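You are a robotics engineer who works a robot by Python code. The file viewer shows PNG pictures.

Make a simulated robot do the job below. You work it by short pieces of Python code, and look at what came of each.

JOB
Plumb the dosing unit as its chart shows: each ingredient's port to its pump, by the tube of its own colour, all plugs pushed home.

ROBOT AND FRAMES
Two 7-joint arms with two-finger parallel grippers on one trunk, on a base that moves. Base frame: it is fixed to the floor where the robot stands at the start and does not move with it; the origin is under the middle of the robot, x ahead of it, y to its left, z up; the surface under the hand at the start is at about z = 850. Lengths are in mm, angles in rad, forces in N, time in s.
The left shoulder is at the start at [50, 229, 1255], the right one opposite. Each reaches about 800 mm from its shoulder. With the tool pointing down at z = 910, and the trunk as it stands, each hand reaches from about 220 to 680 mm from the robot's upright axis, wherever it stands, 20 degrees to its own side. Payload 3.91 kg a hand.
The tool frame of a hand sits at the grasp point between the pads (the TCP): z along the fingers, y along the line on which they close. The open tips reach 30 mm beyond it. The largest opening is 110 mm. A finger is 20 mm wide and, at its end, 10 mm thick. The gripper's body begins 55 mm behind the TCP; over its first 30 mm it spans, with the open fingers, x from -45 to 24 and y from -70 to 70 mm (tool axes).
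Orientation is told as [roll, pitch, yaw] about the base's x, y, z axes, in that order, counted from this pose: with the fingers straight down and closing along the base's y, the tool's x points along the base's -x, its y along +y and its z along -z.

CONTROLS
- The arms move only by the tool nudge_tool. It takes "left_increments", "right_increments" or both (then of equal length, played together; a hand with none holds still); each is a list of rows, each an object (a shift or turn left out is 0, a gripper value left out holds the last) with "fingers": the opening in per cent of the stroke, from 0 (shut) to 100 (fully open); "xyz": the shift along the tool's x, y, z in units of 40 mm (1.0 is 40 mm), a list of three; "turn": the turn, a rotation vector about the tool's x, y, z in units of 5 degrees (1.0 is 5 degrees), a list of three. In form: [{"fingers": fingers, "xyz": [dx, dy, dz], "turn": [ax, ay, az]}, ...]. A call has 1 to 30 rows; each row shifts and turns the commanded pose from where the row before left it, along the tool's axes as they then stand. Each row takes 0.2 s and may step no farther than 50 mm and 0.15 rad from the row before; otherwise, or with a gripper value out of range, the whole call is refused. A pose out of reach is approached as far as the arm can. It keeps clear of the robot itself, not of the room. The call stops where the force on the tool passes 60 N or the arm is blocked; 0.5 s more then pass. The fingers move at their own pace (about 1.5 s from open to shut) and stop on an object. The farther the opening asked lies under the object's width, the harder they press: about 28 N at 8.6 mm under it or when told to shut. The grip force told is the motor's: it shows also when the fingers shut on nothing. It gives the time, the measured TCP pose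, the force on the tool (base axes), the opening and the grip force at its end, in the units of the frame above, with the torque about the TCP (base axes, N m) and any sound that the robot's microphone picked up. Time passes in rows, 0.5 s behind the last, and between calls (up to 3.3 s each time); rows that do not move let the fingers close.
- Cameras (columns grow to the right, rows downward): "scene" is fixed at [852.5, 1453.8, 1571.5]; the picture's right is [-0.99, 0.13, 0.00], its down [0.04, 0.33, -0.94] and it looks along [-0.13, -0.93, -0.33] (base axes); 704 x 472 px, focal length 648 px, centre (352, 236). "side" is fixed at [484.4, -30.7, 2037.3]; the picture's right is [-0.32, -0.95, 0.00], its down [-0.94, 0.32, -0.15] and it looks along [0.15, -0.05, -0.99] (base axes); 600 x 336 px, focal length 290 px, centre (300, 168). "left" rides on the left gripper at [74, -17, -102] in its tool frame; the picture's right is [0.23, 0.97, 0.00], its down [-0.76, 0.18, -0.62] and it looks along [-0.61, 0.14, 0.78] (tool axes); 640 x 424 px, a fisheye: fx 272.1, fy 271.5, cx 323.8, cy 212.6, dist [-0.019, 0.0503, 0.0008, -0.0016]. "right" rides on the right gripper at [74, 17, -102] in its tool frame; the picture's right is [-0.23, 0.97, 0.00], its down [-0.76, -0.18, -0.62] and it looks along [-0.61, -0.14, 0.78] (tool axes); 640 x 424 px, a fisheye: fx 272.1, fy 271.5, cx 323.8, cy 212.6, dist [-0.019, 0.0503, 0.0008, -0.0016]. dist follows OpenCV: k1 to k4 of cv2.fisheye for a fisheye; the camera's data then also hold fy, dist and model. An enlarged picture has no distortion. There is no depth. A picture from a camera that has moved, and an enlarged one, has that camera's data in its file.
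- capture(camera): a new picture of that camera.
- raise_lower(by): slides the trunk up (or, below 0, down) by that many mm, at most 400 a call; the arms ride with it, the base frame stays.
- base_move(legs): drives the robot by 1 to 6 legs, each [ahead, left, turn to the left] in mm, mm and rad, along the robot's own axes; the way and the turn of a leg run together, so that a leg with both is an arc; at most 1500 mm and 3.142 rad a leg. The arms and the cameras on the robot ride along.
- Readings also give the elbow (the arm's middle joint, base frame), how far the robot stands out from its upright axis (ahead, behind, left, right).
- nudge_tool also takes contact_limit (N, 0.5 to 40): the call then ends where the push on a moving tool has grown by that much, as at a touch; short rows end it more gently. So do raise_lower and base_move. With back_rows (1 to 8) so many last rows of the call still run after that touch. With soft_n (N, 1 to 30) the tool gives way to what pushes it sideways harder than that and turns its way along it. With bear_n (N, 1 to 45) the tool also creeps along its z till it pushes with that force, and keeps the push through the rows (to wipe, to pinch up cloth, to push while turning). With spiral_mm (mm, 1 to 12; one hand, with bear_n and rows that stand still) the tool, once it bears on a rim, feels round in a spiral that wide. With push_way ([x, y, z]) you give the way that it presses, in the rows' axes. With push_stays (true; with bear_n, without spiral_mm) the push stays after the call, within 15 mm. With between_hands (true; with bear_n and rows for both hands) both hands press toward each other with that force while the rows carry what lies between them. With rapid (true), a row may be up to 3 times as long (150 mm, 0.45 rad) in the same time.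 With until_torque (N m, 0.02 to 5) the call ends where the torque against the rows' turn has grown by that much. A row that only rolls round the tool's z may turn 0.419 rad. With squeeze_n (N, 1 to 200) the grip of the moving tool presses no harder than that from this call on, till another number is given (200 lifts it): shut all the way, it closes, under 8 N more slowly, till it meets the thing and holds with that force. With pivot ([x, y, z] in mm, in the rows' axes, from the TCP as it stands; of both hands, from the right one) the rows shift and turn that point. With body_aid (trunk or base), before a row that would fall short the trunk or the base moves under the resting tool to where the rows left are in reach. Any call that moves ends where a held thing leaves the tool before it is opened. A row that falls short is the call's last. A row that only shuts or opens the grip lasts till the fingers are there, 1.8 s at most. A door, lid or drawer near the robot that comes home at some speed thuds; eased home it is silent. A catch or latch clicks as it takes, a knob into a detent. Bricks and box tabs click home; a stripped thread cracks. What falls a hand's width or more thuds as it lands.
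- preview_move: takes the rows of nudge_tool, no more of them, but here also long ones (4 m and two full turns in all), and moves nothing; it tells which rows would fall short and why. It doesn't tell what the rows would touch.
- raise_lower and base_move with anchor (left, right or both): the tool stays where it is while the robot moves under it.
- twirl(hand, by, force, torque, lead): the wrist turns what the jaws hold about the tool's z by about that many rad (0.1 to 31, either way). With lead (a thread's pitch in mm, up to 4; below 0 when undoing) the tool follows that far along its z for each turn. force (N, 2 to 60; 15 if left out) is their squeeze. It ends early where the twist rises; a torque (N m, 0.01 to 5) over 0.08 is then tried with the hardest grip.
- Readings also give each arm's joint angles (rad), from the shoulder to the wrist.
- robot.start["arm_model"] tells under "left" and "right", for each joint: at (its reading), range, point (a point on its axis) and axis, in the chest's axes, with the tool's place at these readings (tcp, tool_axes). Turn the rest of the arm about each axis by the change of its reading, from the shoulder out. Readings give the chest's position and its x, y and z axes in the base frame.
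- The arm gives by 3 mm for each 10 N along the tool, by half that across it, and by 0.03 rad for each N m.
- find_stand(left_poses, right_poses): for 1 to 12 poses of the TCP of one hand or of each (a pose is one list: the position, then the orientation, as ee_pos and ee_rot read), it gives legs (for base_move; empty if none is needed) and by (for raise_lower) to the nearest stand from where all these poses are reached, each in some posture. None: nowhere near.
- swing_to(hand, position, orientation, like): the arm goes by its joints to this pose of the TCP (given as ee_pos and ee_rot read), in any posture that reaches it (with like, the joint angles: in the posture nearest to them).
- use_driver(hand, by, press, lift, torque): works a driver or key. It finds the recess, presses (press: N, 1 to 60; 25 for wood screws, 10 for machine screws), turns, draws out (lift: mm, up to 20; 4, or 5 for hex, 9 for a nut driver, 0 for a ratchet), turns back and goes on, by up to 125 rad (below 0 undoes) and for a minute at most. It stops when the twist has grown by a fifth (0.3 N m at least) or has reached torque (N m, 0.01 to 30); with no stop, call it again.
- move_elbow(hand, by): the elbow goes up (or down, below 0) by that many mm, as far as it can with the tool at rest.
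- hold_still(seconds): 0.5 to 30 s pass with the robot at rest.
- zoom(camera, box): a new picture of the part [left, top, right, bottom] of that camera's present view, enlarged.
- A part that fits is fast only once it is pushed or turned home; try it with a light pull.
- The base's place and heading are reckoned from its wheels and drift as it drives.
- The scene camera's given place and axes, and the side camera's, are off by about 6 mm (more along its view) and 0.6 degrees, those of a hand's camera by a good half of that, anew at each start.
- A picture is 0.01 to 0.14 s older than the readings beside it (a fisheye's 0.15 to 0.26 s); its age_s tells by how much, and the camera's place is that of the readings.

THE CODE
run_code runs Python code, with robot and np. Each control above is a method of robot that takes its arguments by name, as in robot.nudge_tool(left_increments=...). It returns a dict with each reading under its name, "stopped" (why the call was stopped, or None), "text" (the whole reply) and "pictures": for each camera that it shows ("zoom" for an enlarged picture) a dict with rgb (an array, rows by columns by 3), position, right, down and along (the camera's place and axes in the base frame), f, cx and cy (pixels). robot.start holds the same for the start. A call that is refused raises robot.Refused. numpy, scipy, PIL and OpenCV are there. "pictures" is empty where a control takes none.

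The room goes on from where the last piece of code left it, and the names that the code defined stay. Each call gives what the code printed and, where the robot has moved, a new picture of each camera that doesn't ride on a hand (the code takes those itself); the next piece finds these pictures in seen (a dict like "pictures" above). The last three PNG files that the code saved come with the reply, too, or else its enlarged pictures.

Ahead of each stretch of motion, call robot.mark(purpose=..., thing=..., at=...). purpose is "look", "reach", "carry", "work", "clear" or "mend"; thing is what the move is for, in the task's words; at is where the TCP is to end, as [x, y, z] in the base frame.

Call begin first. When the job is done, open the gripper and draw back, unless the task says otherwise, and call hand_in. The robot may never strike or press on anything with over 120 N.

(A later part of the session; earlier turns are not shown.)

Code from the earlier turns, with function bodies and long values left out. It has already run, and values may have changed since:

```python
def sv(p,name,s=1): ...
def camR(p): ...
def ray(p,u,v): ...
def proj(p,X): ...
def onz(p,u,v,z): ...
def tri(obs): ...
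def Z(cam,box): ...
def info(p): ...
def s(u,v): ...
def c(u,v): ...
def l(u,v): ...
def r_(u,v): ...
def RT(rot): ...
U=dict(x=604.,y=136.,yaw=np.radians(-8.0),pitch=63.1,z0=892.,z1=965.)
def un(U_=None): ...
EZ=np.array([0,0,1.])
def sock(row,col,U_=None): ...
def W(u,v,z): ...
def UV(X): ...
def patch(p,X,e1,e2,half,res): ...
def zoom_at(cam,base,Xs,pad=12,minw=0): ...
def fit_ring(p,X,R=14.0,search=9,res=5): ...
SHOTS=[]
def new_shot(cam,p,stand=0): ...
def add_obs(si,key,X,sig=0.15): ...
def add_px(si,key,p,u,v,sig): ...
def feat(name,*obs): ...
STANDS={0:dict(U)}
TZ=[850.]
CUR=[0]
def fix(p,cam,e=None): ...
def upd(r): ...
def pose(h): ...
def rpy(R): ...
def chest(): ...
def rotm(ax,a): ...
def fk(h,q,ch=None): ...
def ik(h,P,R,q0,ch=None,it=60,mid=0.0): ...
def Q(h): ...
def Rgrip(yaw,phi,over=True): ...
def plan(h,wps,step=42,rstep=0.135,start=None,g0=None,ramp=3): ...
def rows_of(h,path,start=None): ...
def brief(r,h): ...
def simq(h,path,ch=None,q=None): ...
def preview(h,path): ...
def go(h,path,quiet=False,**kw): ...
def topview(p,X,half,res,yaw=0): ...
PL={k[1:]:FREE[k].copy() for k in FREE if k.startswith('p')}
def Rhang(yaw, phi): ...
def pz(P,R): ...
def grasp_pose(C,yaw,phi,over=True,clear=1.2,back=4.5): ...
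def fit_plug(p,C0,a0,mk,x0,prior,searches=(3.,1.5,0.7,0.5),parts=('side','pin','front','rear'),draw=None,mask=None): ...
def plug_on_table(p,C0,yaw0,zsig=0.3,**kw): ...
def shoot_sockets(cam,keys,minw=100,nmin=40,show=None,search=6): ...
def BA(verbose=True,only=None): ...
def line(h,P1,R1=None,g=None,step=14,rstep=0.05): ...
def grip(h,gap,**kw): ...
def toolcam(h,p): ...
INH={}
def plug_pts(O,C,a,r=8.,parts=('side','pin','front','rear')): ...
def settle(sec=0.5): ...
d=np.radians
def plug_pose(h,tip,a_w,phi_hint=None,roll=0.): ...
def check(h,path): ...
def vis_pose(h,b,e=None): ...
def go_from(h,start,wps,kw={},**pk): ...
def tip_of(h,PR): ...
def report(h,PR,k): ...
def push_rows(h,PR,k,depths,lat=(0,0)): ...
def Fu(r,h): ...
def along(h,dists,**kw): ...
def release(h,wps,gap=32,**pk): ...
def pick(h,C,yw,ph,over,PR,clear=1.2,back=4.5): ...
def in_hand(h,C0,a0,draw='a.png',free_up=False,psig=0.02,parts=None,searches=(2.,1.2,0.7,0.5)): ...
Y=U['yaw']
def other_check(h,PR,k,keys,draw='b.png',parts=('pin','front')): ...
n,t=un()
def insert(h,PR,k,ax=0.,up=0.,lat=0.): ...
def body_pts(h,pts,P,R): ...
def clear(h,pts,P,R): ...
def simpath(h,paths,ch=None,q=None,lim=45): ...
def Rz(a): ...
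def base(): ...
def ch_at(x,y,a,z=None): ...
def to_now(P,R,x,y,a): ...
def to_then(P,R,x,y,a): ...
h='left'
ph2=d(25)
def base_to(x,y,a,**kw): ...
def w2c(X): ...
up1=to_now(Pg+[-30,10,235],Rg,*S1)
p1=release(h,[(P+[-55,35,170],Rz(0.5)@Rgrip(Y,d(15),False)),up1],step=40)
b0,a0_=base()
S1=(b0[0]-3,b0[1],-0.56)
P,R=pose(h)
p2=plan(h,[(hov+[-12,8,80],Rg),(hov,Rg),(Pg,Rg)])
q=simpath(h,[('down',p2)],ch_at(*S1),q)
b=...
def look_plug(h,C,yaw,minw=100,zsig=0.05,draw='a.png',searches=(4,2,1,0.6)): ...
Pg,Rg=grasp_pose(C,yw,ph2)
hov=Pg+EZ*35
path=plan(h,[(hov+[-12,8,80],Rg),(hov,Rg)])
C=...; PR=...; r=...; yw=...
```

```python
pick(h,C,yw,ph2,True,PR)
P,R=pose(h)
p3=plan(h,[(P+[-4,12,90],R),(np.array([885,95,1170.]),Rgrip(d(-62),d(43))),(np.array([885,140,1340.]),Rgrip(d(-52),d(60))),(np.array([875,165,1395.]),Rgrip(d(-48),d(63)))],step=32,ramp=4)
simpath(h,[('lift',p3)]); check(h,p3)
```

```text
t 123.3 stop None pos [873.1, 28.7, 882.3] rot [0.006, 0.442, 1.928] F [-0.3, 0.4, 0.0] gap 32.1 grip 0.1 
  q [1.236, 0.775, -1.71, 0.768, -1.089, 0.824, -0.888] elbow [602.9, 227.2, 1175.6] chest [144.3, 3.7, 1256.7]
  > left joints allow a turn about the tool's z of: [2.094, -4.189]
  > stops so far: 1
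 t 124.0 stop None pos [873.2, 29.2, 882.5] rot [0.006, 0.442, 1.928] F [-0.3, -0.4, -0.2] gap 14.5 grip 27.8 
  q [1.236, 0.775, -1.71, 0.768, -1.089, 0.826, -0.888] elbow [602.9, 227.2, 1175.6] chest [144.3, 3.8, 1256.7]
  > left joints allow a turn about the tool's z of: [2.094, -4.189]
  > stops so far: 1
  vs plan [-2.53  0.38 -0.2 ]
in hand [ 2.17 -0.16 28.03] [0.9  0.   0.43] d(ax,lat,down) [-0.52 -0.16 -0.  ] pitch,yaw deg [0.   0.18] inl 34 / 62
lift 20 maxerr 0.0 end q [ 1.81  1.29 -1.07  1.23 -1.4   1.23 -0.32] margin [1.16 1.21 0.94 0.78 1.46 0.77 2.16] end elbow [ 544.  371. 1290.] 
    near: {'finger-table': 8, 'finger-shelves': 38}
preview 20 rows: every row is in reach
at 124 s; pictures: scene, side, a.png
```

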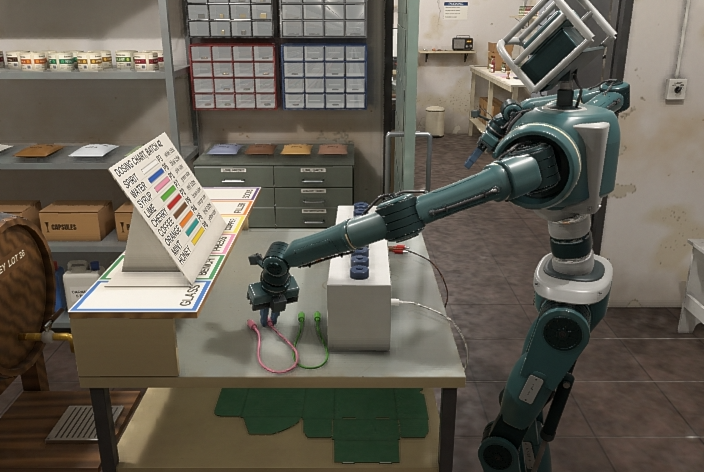

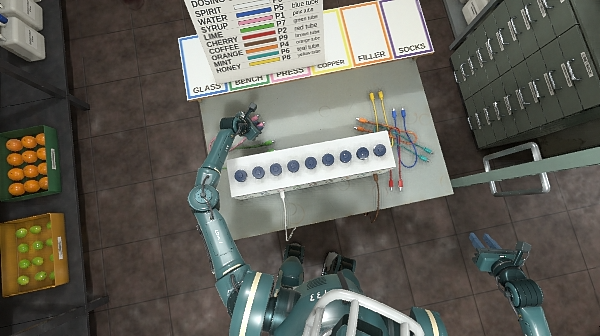

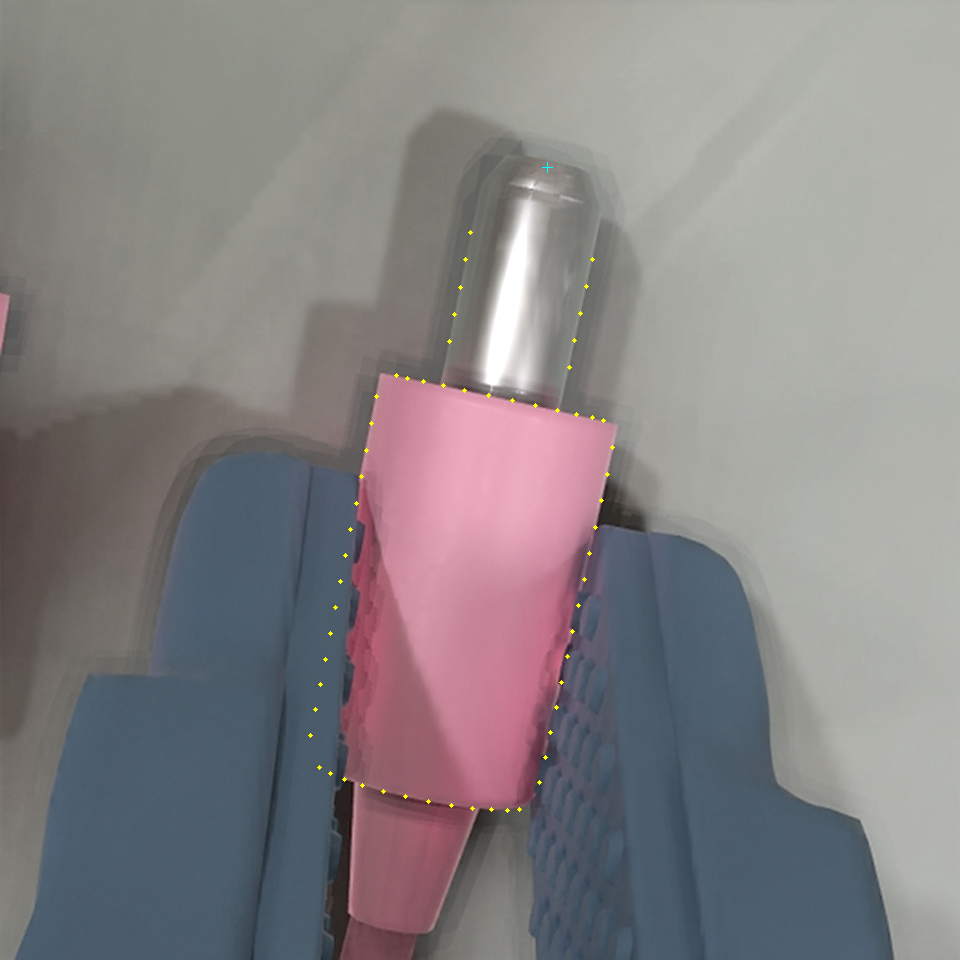

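```python
robot.mark(purpose='carry',thing='pink tube plug to pump P1',at=[float(v) for v in sock(0,1)-n*25+EZ*23])
r=go(h,p3); settle()
sv(Z('scene',[150,40,470,400]),'a.png',2)
```

```text
t 125.8 stop stopped in row 7 (left hand): the held thing left the tool; the commanded pose is now the measured one pos [871.5, 48.4, 1010.0] rot [-0.005, 0.499, 1.951] F [0.7, 0.5, 0.3] gap 0.0 grip 19.7 
  q [1.522, 1.018, -1.766, 1.121, -1.182, 0.93, -0.675] elbow [592.4, 292.4, 1243.4] chest [144.4, 3.2, 1255.3]
  > left joints allow a turn about the tool's z of: [2.269, -3.84]
  > stops so far: 1
  > stopped in row 7 (left hand): the held thing left the tool; the commanded pose is now the measured one
  err [  -3.5 -116.6 -385. ] [ 514.3  315.8 -338.5]
at 126 s; pictures: scene, side, a.png
```

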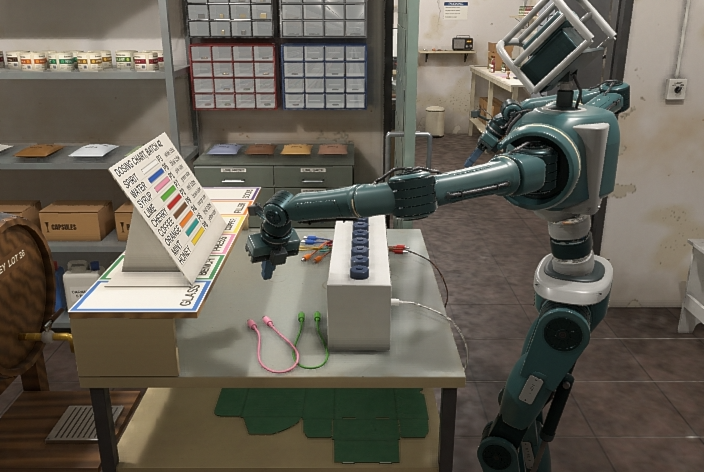

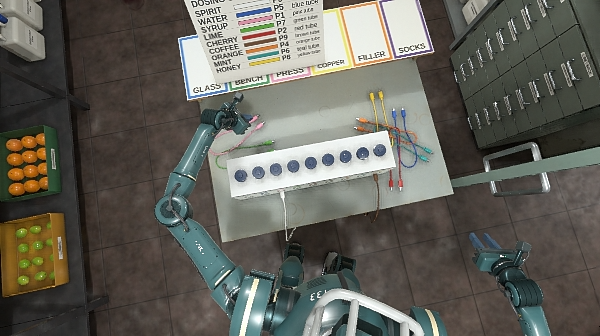

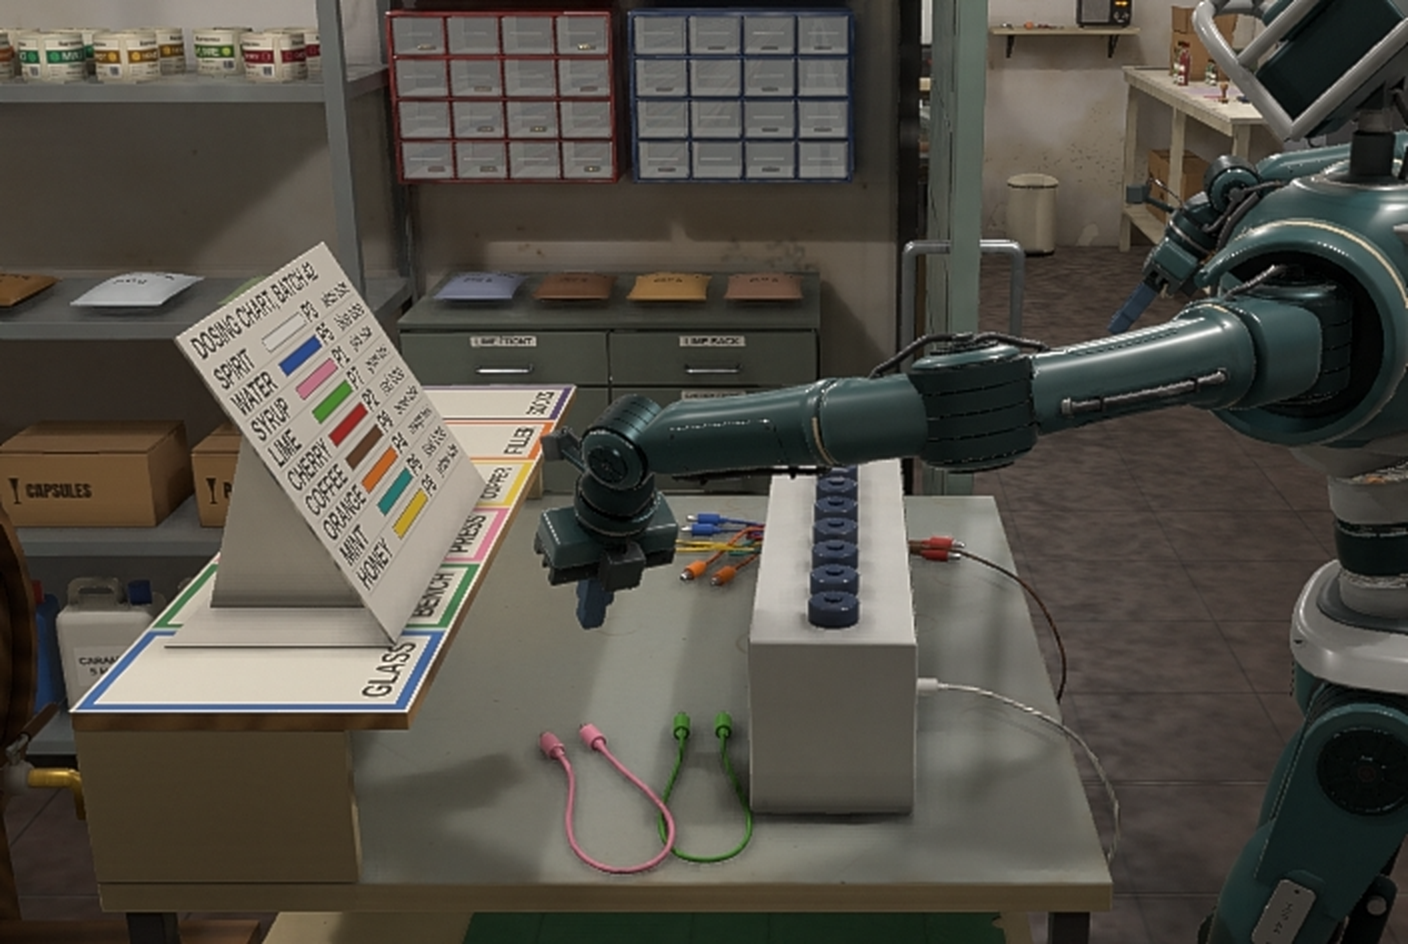

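```python
C,yw,PR=look_plug(h,C,yw,minw=80,zsig=20,draw='b.png')
C[2]=TZ[0]+8
Pg,Rg=grasp_pose(C,yw,ph2,clear=0,back=3.5); hov=Pg+EZ*9
robot.mark(purpose='mend',thing='pink tube plug',at=[float(v) for v in Pg])
r=go(h,plan(h,[(Pg+EZ*70+[0,4,0],Rg,32),(hov,Rg)],step=20,ramp=3)); settle()
C,yw,PR=look_plug(h,C,yw,zsig=20)
print('corner height by camera pose',(PR[0]+PR[1]@[-10,0,30])[2]-TZ[0],'by reading',(pose(h)[0]+pose(h)[1]@[-10,0,30])[2]-TZ[0])
sv(Z('scene',[245,295,295,345]),'c.png',1.5)
```

```text
plug [880.21  17.66 858.82] yaw -68.5 inl 45 / 62
 t 128.5 stop None pos [873.5, 28.6, 891.5] rot [0.002, 0.43, 1.942] F [-0.3, -0.1, 0.5] gap 32.0 grip 0.0 
  q [1.267, 0.792, -1.728, 0.805, -1.117, 0.833, -0.833] elbow [601.8, 232.1, 1184.9] chest [143.3, 3.3, 1256.8]
  > left joints allow a turn about the tool's z of: [2.094, -4.014]
  > stops so far: 1
  err [-2.23 -0.45  1.  ] [ 5.2  4.  -4.4]
plug [879.    17.26 858.05] yaw -68.5 inl 56 / 56
corner height by camera pose 9.704151201605896 by reading 9.68190270352568
at 129 s; pictures: scene, side, b.png, a.png, c.png
```

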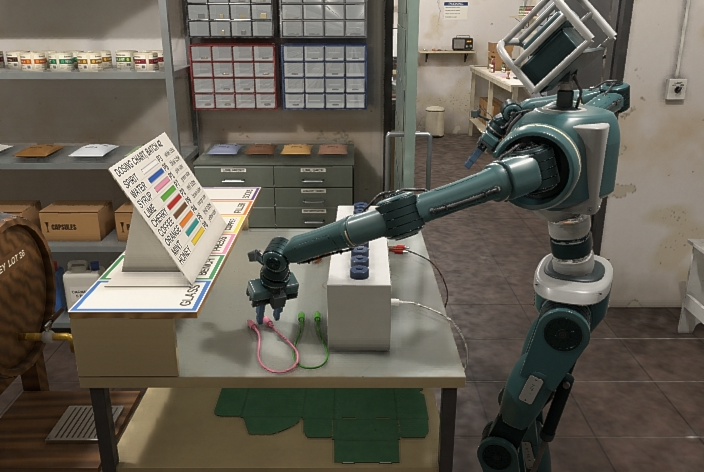

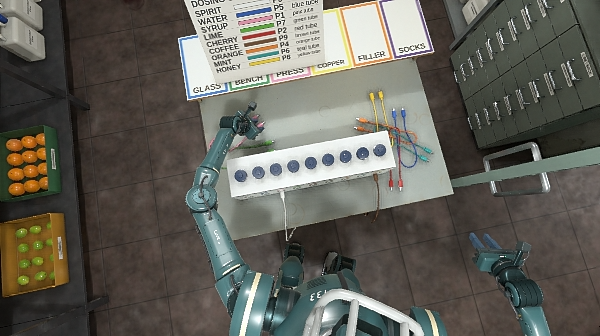

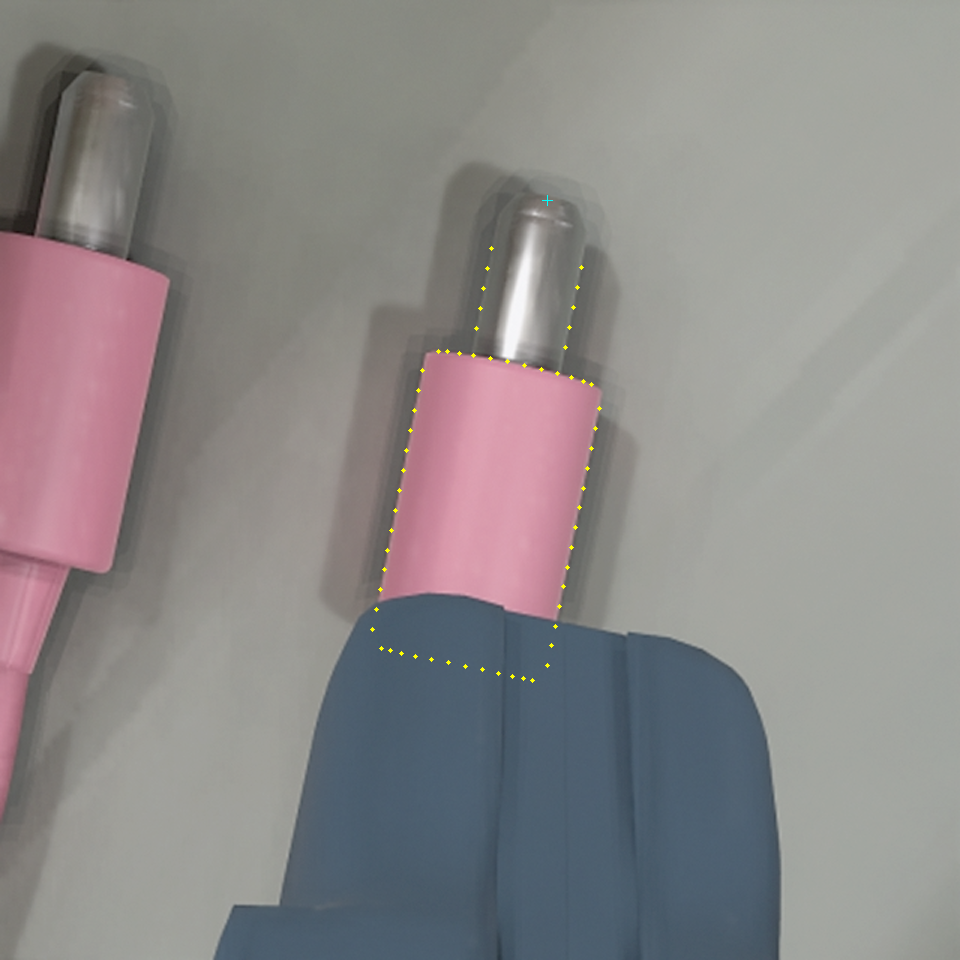

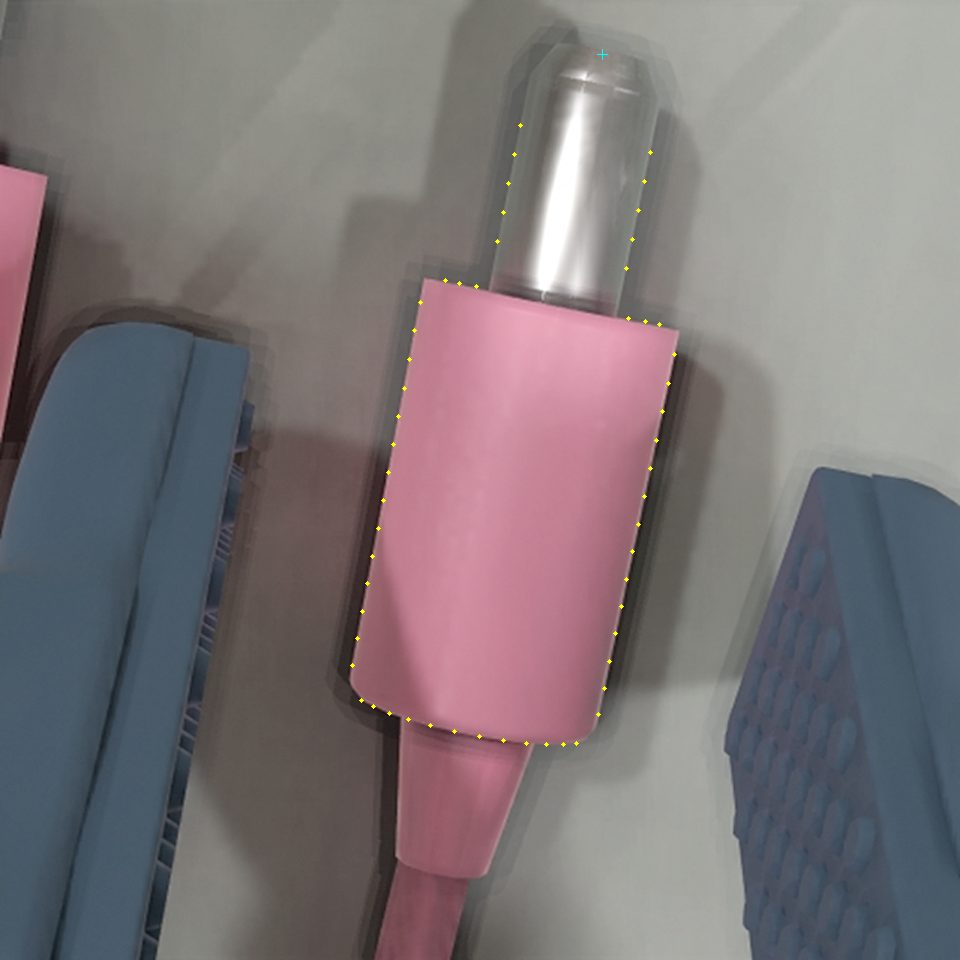

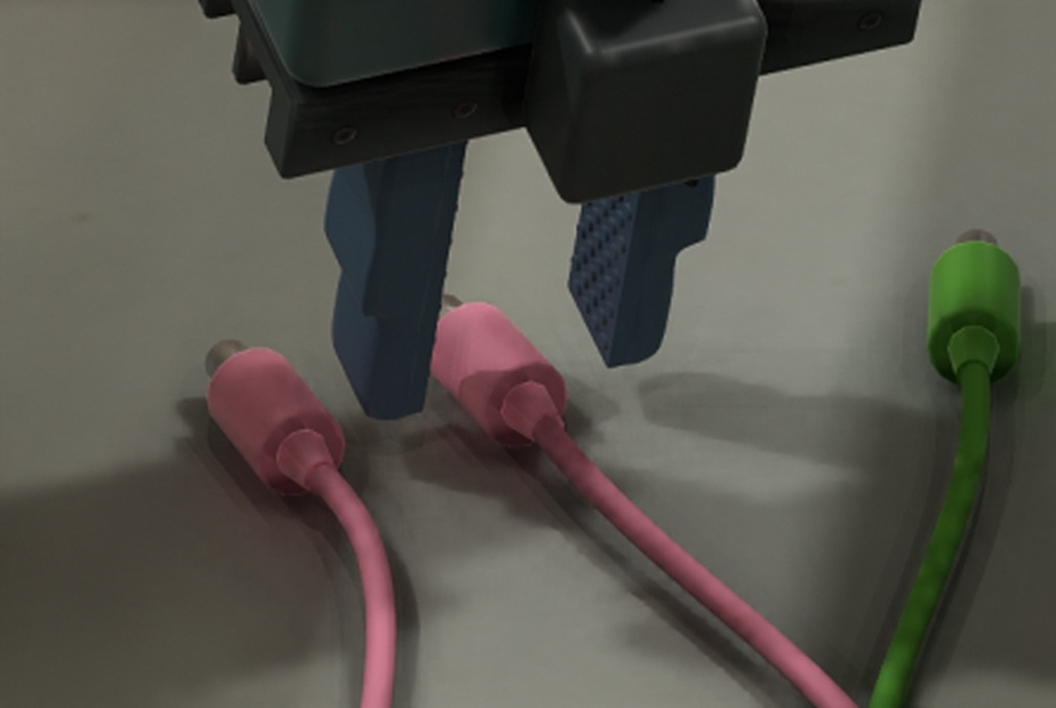

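```python
def corner_h(h,over=True):
    P,R=pose(h); return (P+R@[-10 if over else 10,0,30])[2]-TZ[0]
Pg,Rg=grasp_pose(C,yw,ph2,clear=0,back=3.5)
path=[(Pg+EZ*dz,Rg,None) for dz in (6.5,4,2.5,1.2,0,-1,-2,-3,-4)]
r=upd(robot.nudge_tool(left_increments=rows_of(h,path,PR),contact_limit=2.5)); brief(r,h); print('corner height',corner_h(h),pose(h)[0]-Pg)
sv(Z('scene',[245,295,295,345]),'c.png',1.5)
```

```text
t 130.8 stop stopped in row 7 (left hand): the force on the tool changed by as much as was asked; the commanded pose now lies on the row's line, as far along as the tool got pos [874.9, 28.3, 881.9] rot [-0.004, 0.44, 1.939] F [-0.5, -0.4, -0.2] gap 32.0 grip 0.0 
  q [1.239, 0.778, -1.714, 0.778, -1.105, 0.812, -0.859] elbow [601.3, 228.4, 1177.8] chest [143.2, 3.3, 1256.8]
  > left joints allow a turn about the tool's z of: [2.094, -4.014]
  > stops so far: 1
  > stopped in row 7 (left hand): the force on the tool changed by as much as was asked; the commanded pose now lies on the row's line, as far along as the tool got
corner height 0.4178012729882994 [ 0.38 -0.35  0.4 ]
at 131 s; pictures: scene, side, c.png
```

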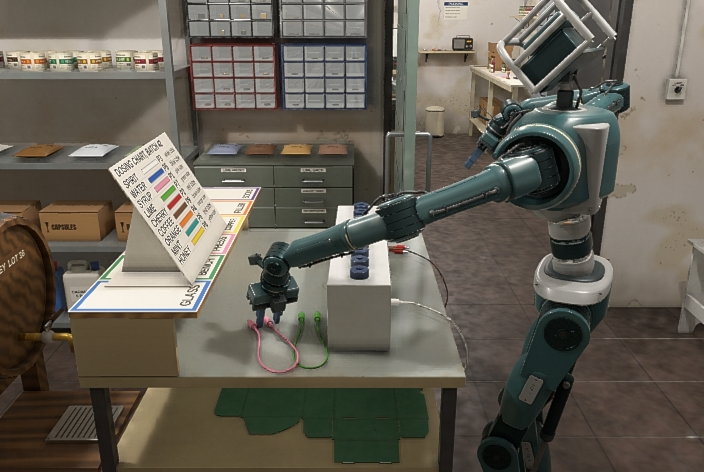

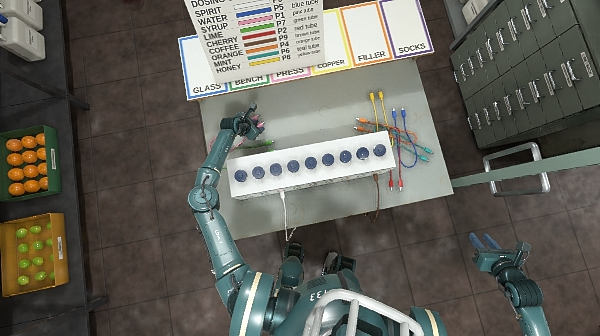

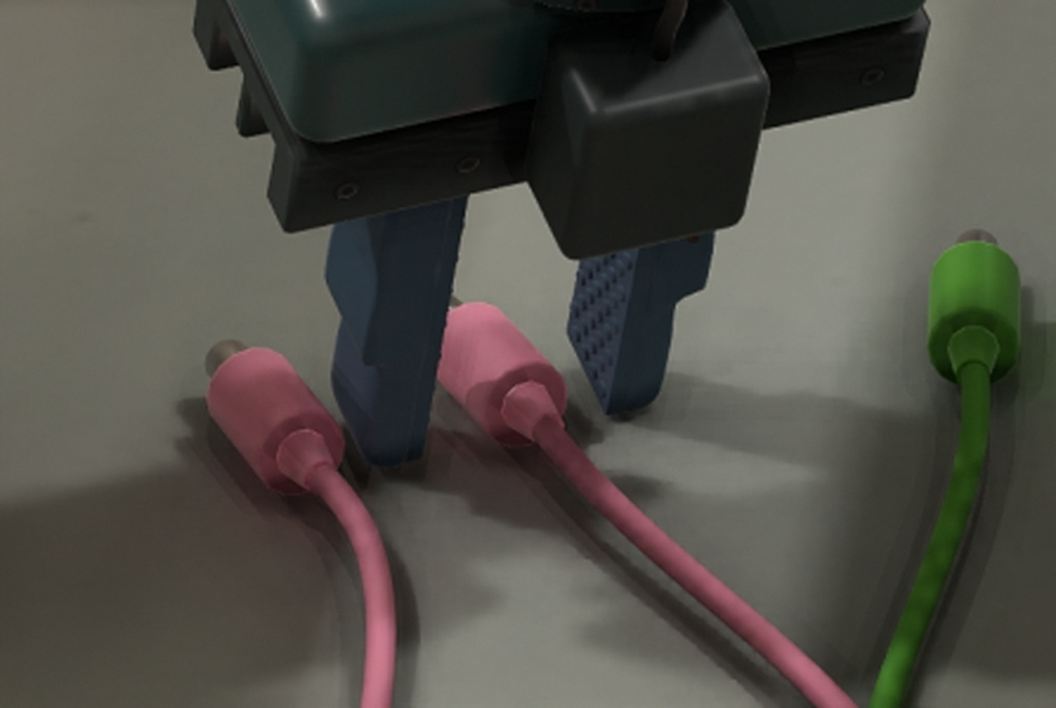

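```python
def seat(h,C,yw,**kw):
    P,R=pose(h); a=np.array([np.cos(yw),np.sin(yw),0]); C0=R.T@(np.r_[C[:2],TZ[0]+8]-P); a0=R.T@a; C0[1]=0; a0[1]=0; a0/=np.linalg.norm(a0)
    return in_hand(h,C0,a0,**kw)
grip(h,0); seat(h,C,yw,draw='a.png'); keep=INH[h]
P,R=pose(h)
robot.mark(purpose='carry',thing='pink tube plug to pump P1',at=[float(v) for v in sock(0,1)-n*25+EZ*23])
r=go(h,[(P+EZ*dz,R,None) for dz in (2,5,10,17,25)]); settle()
in_hand(h,*keep,draw='b.png',free_up=True,psig=0.1); INH[h]=keep
sv(Z('scene',[245,285,295,335]),'c.png',1.5)
```

```text
t 131.7 stop None pos [874.9, 28.3, 881.9] rot [-0.002, 0.44, 1.939] F [-0.2, 0.2, 0.6] gap 14.8 grip 28.2 
  q [1.239, 0.78, -1.714, 0.78, -1.105, 0.812, -0.859] elbow [601.3, 228.4, 1177.8] chest [143.3, 3.3, 1256.8]
  > left joints allow a turn about the tool's z of: [2.094, -4.014]
  > stops so far: 1
in hand [ 0.78 -0.41 26.7 ] [ 0.9  -0.01  0.43] d(ax,lat,down) [ 0.3  -0.41  0.  ] pitch,yaw deg [ 0.   -0.57] inl 28 / 56
 t 133.1 stop None pos [874.0, 28.2, 906.5] rot [-0.004, 0.44, 1.939] F [-1.2, -0.8, -1.3] gap 14.8 grip 27.9 
  q [1.297, 0.827, -1.731, 0.867, -1.141, 0.833, -0.792] elbow [605.4, 242.0, 1190.8] chest [143.3, 3.3, 1256.8]
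  > left joints allow a turn about the tool's z of: [2.269, -4.014]
  > stops so far: 1
  err [-0.9 -0.1 -0.4] [ 0.7 -1.7  0.9]
in hand [ 0.19 -0.29 27.64] [ 0.91 -0.01  0.42] d(ax,lat,down) [-0.13  0.12  1.11] pitch,yaw deg [-0.63  0.01] inl 28 / 56
at 134 s; pictures: scene, side, a.png, b.png, c.png
```

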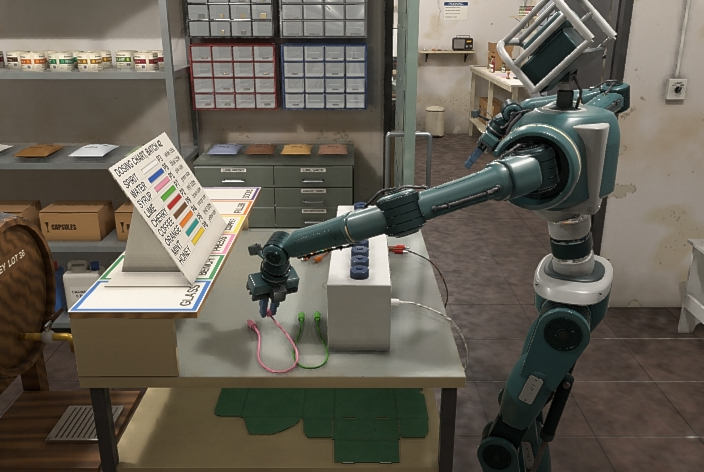

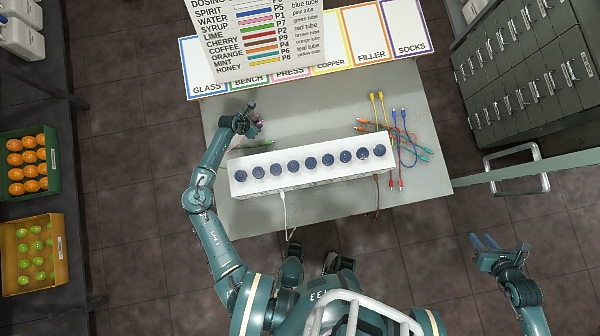

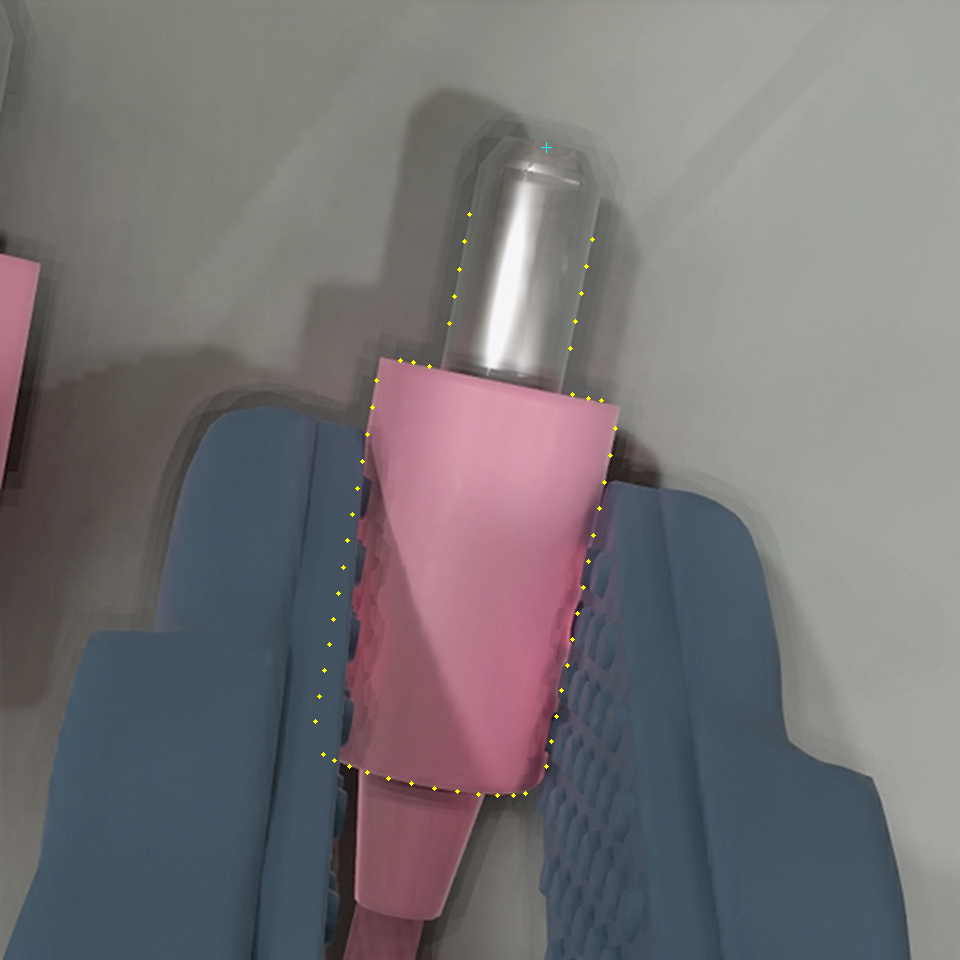

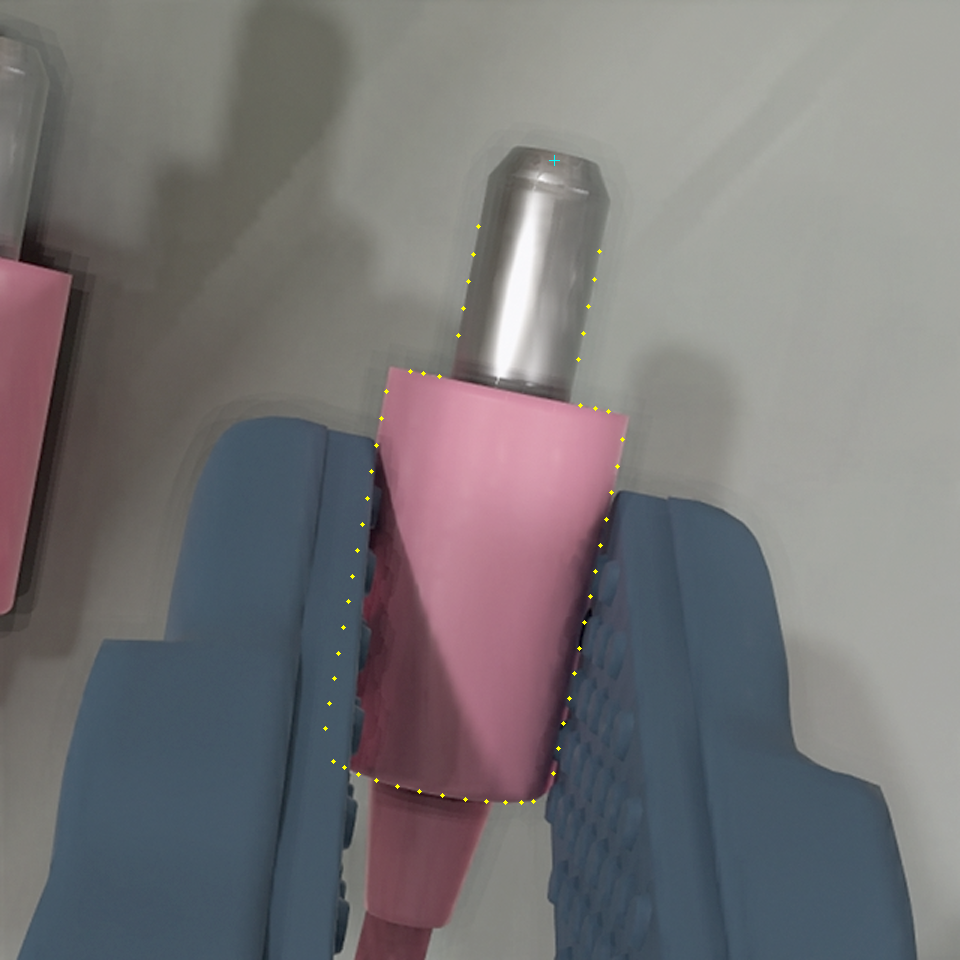

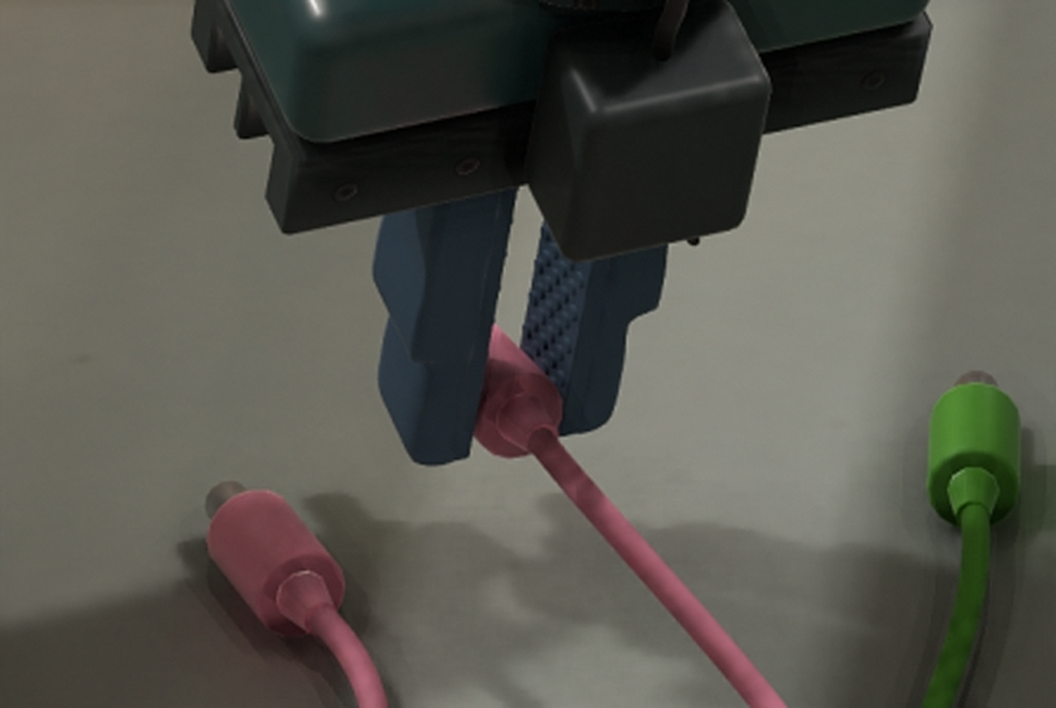

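```python
P,R=pose(h)
p3=plan(h,[(P+[-3,10,70],R),(np.array([885,95,1170.]),Rgrip(d(-62),d(43))),(np.array([885,140,1340.]),Rgrip(d(-52),d(60))),(np.array([875,165,1395.]),Rgrip(d(-48),d(63)))],step=32,ramp=4)
if check(h,p3):
    r=go(h,p3); settle()
    sv(Z('scene',[150,40,470,400]),'a.png',2)
```

```text
preview 19 rows: every row is in reach
 t 137.7 stop None pos [875.4, 161.9, 1394.1] rot [0.002, 1.096, 2.307] F [0.5, 0.7, 0.1] gap 14.8 grip 27.8 
  q [2.058, 1.309, -1.414, 1.23, -1.302, 1.164, -0.333] elbow [535.7, 377.1, 1308.1] chest [142.4, 3.8, 1256.6]
  > left joints allow a turn about the tool's z of: [2.618, -3.316]
  > stops so far: 1
  err [ 0.4 -3.1 -0.9] [2.  3.1 1.4]
at 138 s; pictures: scene, side, a.png
```

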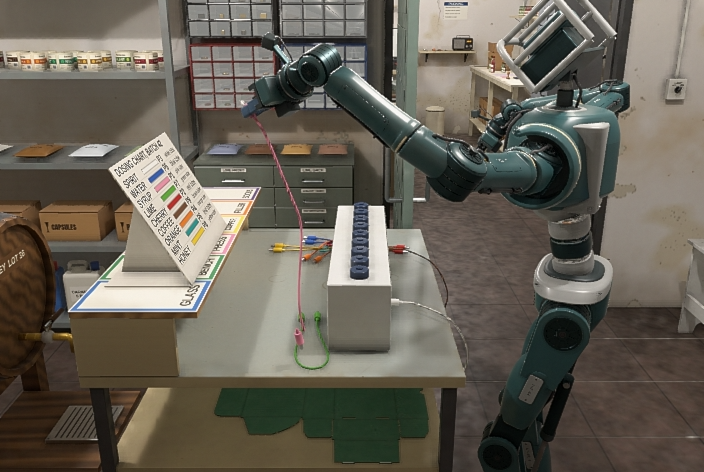

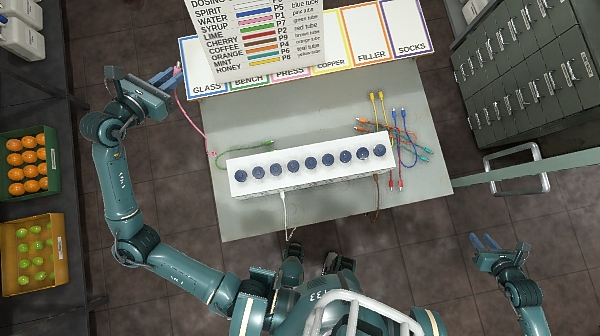

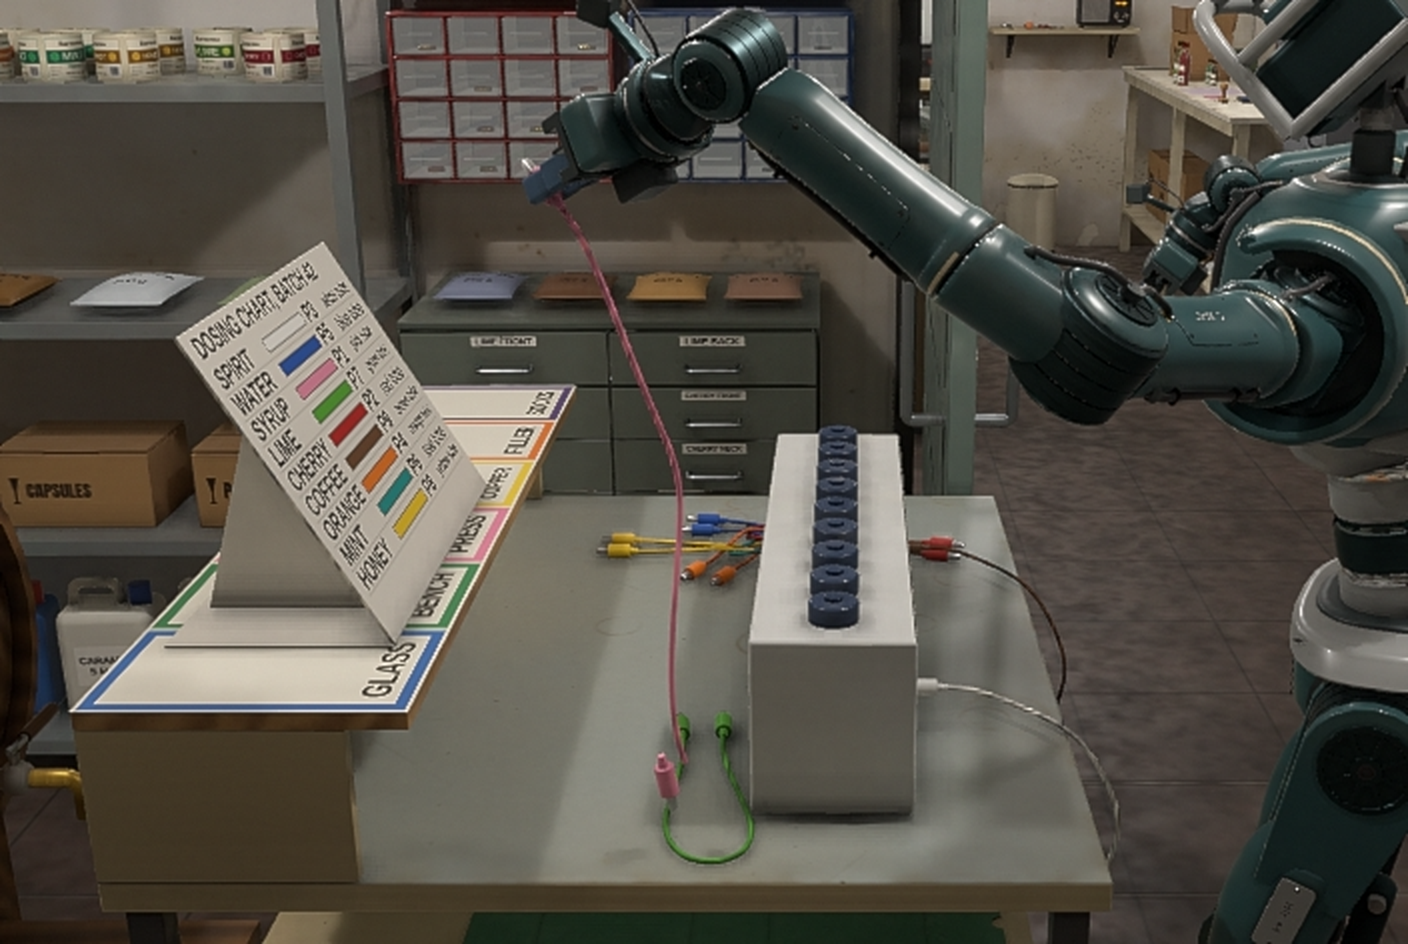

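```python
S=(-25,-10,-0.30); Y=U['yaw']; n,t=un(); P,R=pose(h)
Pp,Rp=plug_pose(h,sock(0,1)-n*45+EZ*4,n)
def wp4(): return [(W(-75,110,1392),Rgrip(d(-20),d(60))),(W(-125,8,1380),Rgrip(Y,d(55))),(W(-128,0,1250),Rgrip(Y,d(32))),(Pp+EZ*45-n*34,Rp),(Pp,Rp)]
st=to_then(P,R,*S); print(st[0],UV(st[0]))
simpath(h,[('in',plan(h,wp4(),start=st,step=30,ramp=4))],ch_at(*S))
base_to(*S)
p4=plan(h,wp4(),step=30,ramp=4)
if check(h,p4):
    r=go(h,p4); settle()
    si,b=shoot_sockets(h,[(0,1),(0,2),(0,4),(1,1),(1,2),(1,3),(0,5),(1,4)],show='c.png',search=9); sv(b,'b.png',1.5)
    BA(verbose=False); PR=vis_pose(h,b,SHOTS[si]['e']); report(h,PR,(0,1))
```

```text
[ 640.97  326.1  1393.9 ] [  10.06  190.2  1393.9 ]
in 27 maxerr 0.0 end q [ 1.04  1.12 -1.47  1.9  -2.33  1.07  1.12] margin [0.85 1.12 1.01 0.26 0.53 0.32 1.82] end elbow [ 297.  413. 1181.] 
    near: {'finger-table': 38}
base [-22.9, -10.8, -0.302] stop None t 143.5 stands out [573.0, 295.0, 614.0, 578.0] L [641.7, 330.4, 1395.6] R [178.2, -511.0, 1121.4]
  > stops so far: 1
preview 27 rows: every row is in reach
 t 149.3 stop None pos [520.1, 150.4, 918.4] rot [0.002, 0.441, 2.991] F [0.0, 0.4, -0.4] gap 14.7 grip 28.3 
  q [1.393, 1.084, -1.909, 1.883, -2.285, 0.941, 1.257] elbow [318.1, 403.7, 1219.6] chest [-26.8, -7.1, 1256.8]
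  > left joints allow a turn about the tool's z of: [4.538, -1.92]
  > stops so far: 1
  err [ 0.64 -0.85 -1.36] [-1.9 -0.7  2.6]
left (0, 1) [-0.49  9.61] 14.97 38 REJ
left (0, 2) [3.03 8.99] 14.84 39 REJ
left (0, 4) none
left (1, 2) [2.81 4.6 ] 14.83 41 REJ
left (1, 3) [4.71 4.3 ] 14.05 34 REJ
left (0, 5) none
tip-socket (in,left,up) [-43.74   0.99   1.32] axis yaw,pitch deg [ 0.18 -0.06]
at 155 s; pictures: scene, side, c.png, b.png
```

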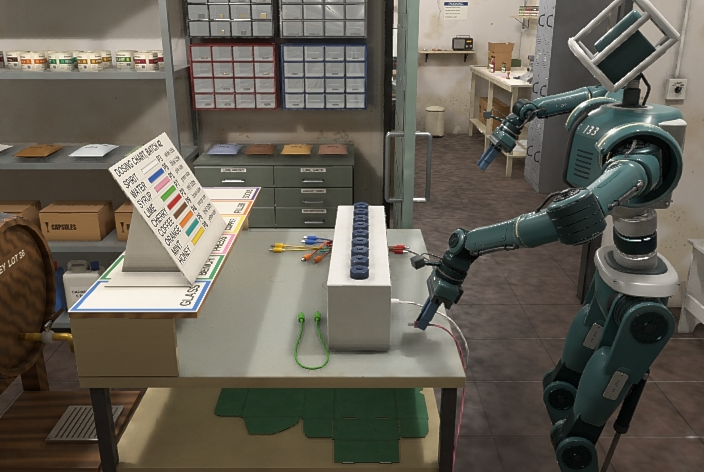

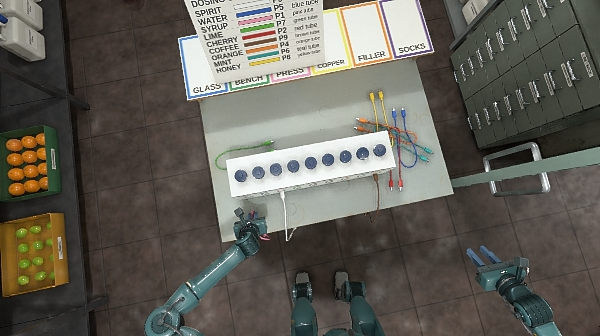

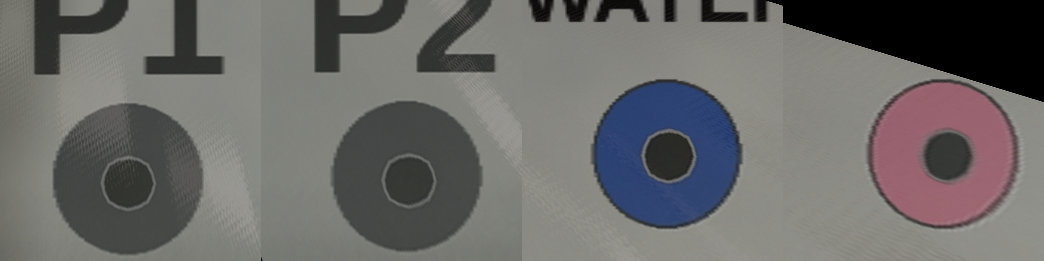

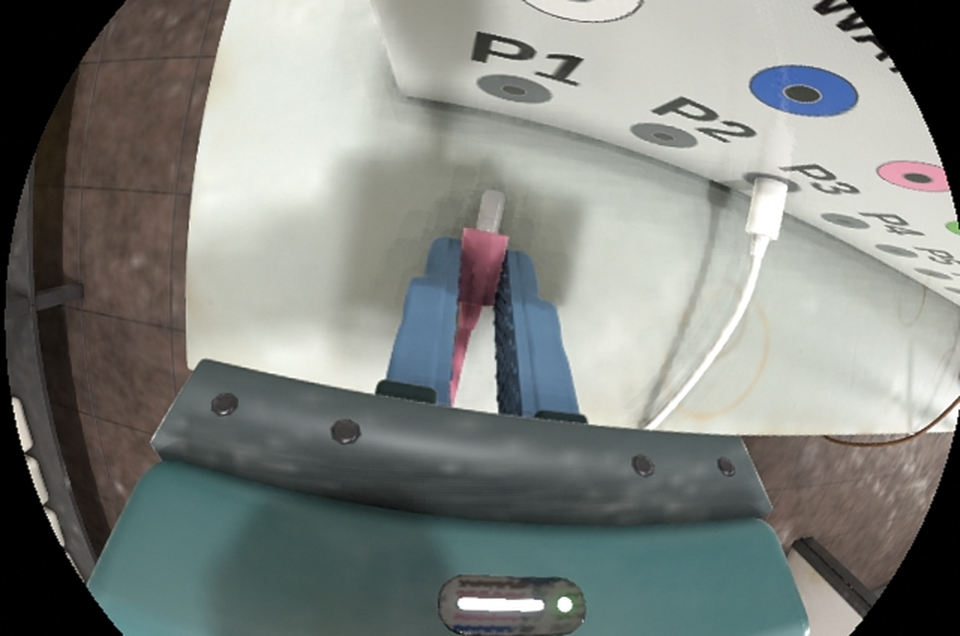

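```python
si2,br=shoot_sockets('right',[(0,8),(0,7),(1,9),(1,7),(1,5),(0,5),(0,4),(1,3),(1,2),(1,1)],search=12,minw=80); BA(verbose=False); print(U)
si,b=shoot_sockets(h,[(0,1),(0,2),(0,4),(1,2),(1,3),(0,5)],search=8)
BA(); PR=vis_pose(h,b,SHOTS[si]['e']); report(h,PR,(0,1))
```

```text
right (0, 8) [-1.27  0.39] 14.02 72 
right (0, 7) [-1.29  0.65] 14.09 72 
right (1, 9) [-1.29  0.4 ] 14.23 72 
right (1, 7) [-1.5   0.74] 14.39 69 
right (1, 5) [-2.11  0.95] 14.09 71 
right (0, 5) [-1.85  1.  ] 14.06 72 
right (0, 4) [-2.36  1.21] 13.97 70 
right (1, 3) [-3.08  1.27] 14.6 39 REJ
right (1, 2) [-3.54  1.57] 14.06 67 
right (1, 1) none
{'x': np.float64(602.5401145050224), 'y': np.float64(140.72271678697197), 'yaw': np.float64(-0.14160752486325348), 'pitch': np.float64(63.167435858236445), 'z0': np.float64(891.953083578043), 'z1': np.float64(965.1013937040971)}
left (0, 1) [0.39 5.72] 14.64 72 REJ
left (0, 2) [2.63 6.05] 14.68 72 REJ
left (0, 4) [7.54 6.58] 14.69 22 REJ
left (1, 2) [2.32 3.09] 14.6 43 
left (1, 3) [3.36 2.94] 13.91 33 REJ
left (0, 5) none
left [ 1.73 -2.94  0.21  2.36  3.91  3.69] sd [0.52 0.76 0.7  1.42 1.25 0.99]
right [-0.09  0.01  0.03  0.98  4.29  0.98] sd [0.45 0.5  0.78 0.97 0.82 1.16]
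U {'x': 601.2061, 'y': 141.433, 'yaw': -0.1402, 'pitch': 63.1702, 'z0': 891.8061, 'z1': 964.9575} table 849.91 sd [0.06 0.8  0.79 0.85] [0.99 0.85 1.74] rms 0.35
last e [ 0.06 -0.2  -0.23  0.12  0.1  -0.06]
tip-socket (in,left,up) [-40.65  -0.66   1.73] axis yaw,pitch deg [-0.03 -0.05]
at 163 s; pictures: 357_zoom.png, 358_zoom.png, 359_zoom.png
```

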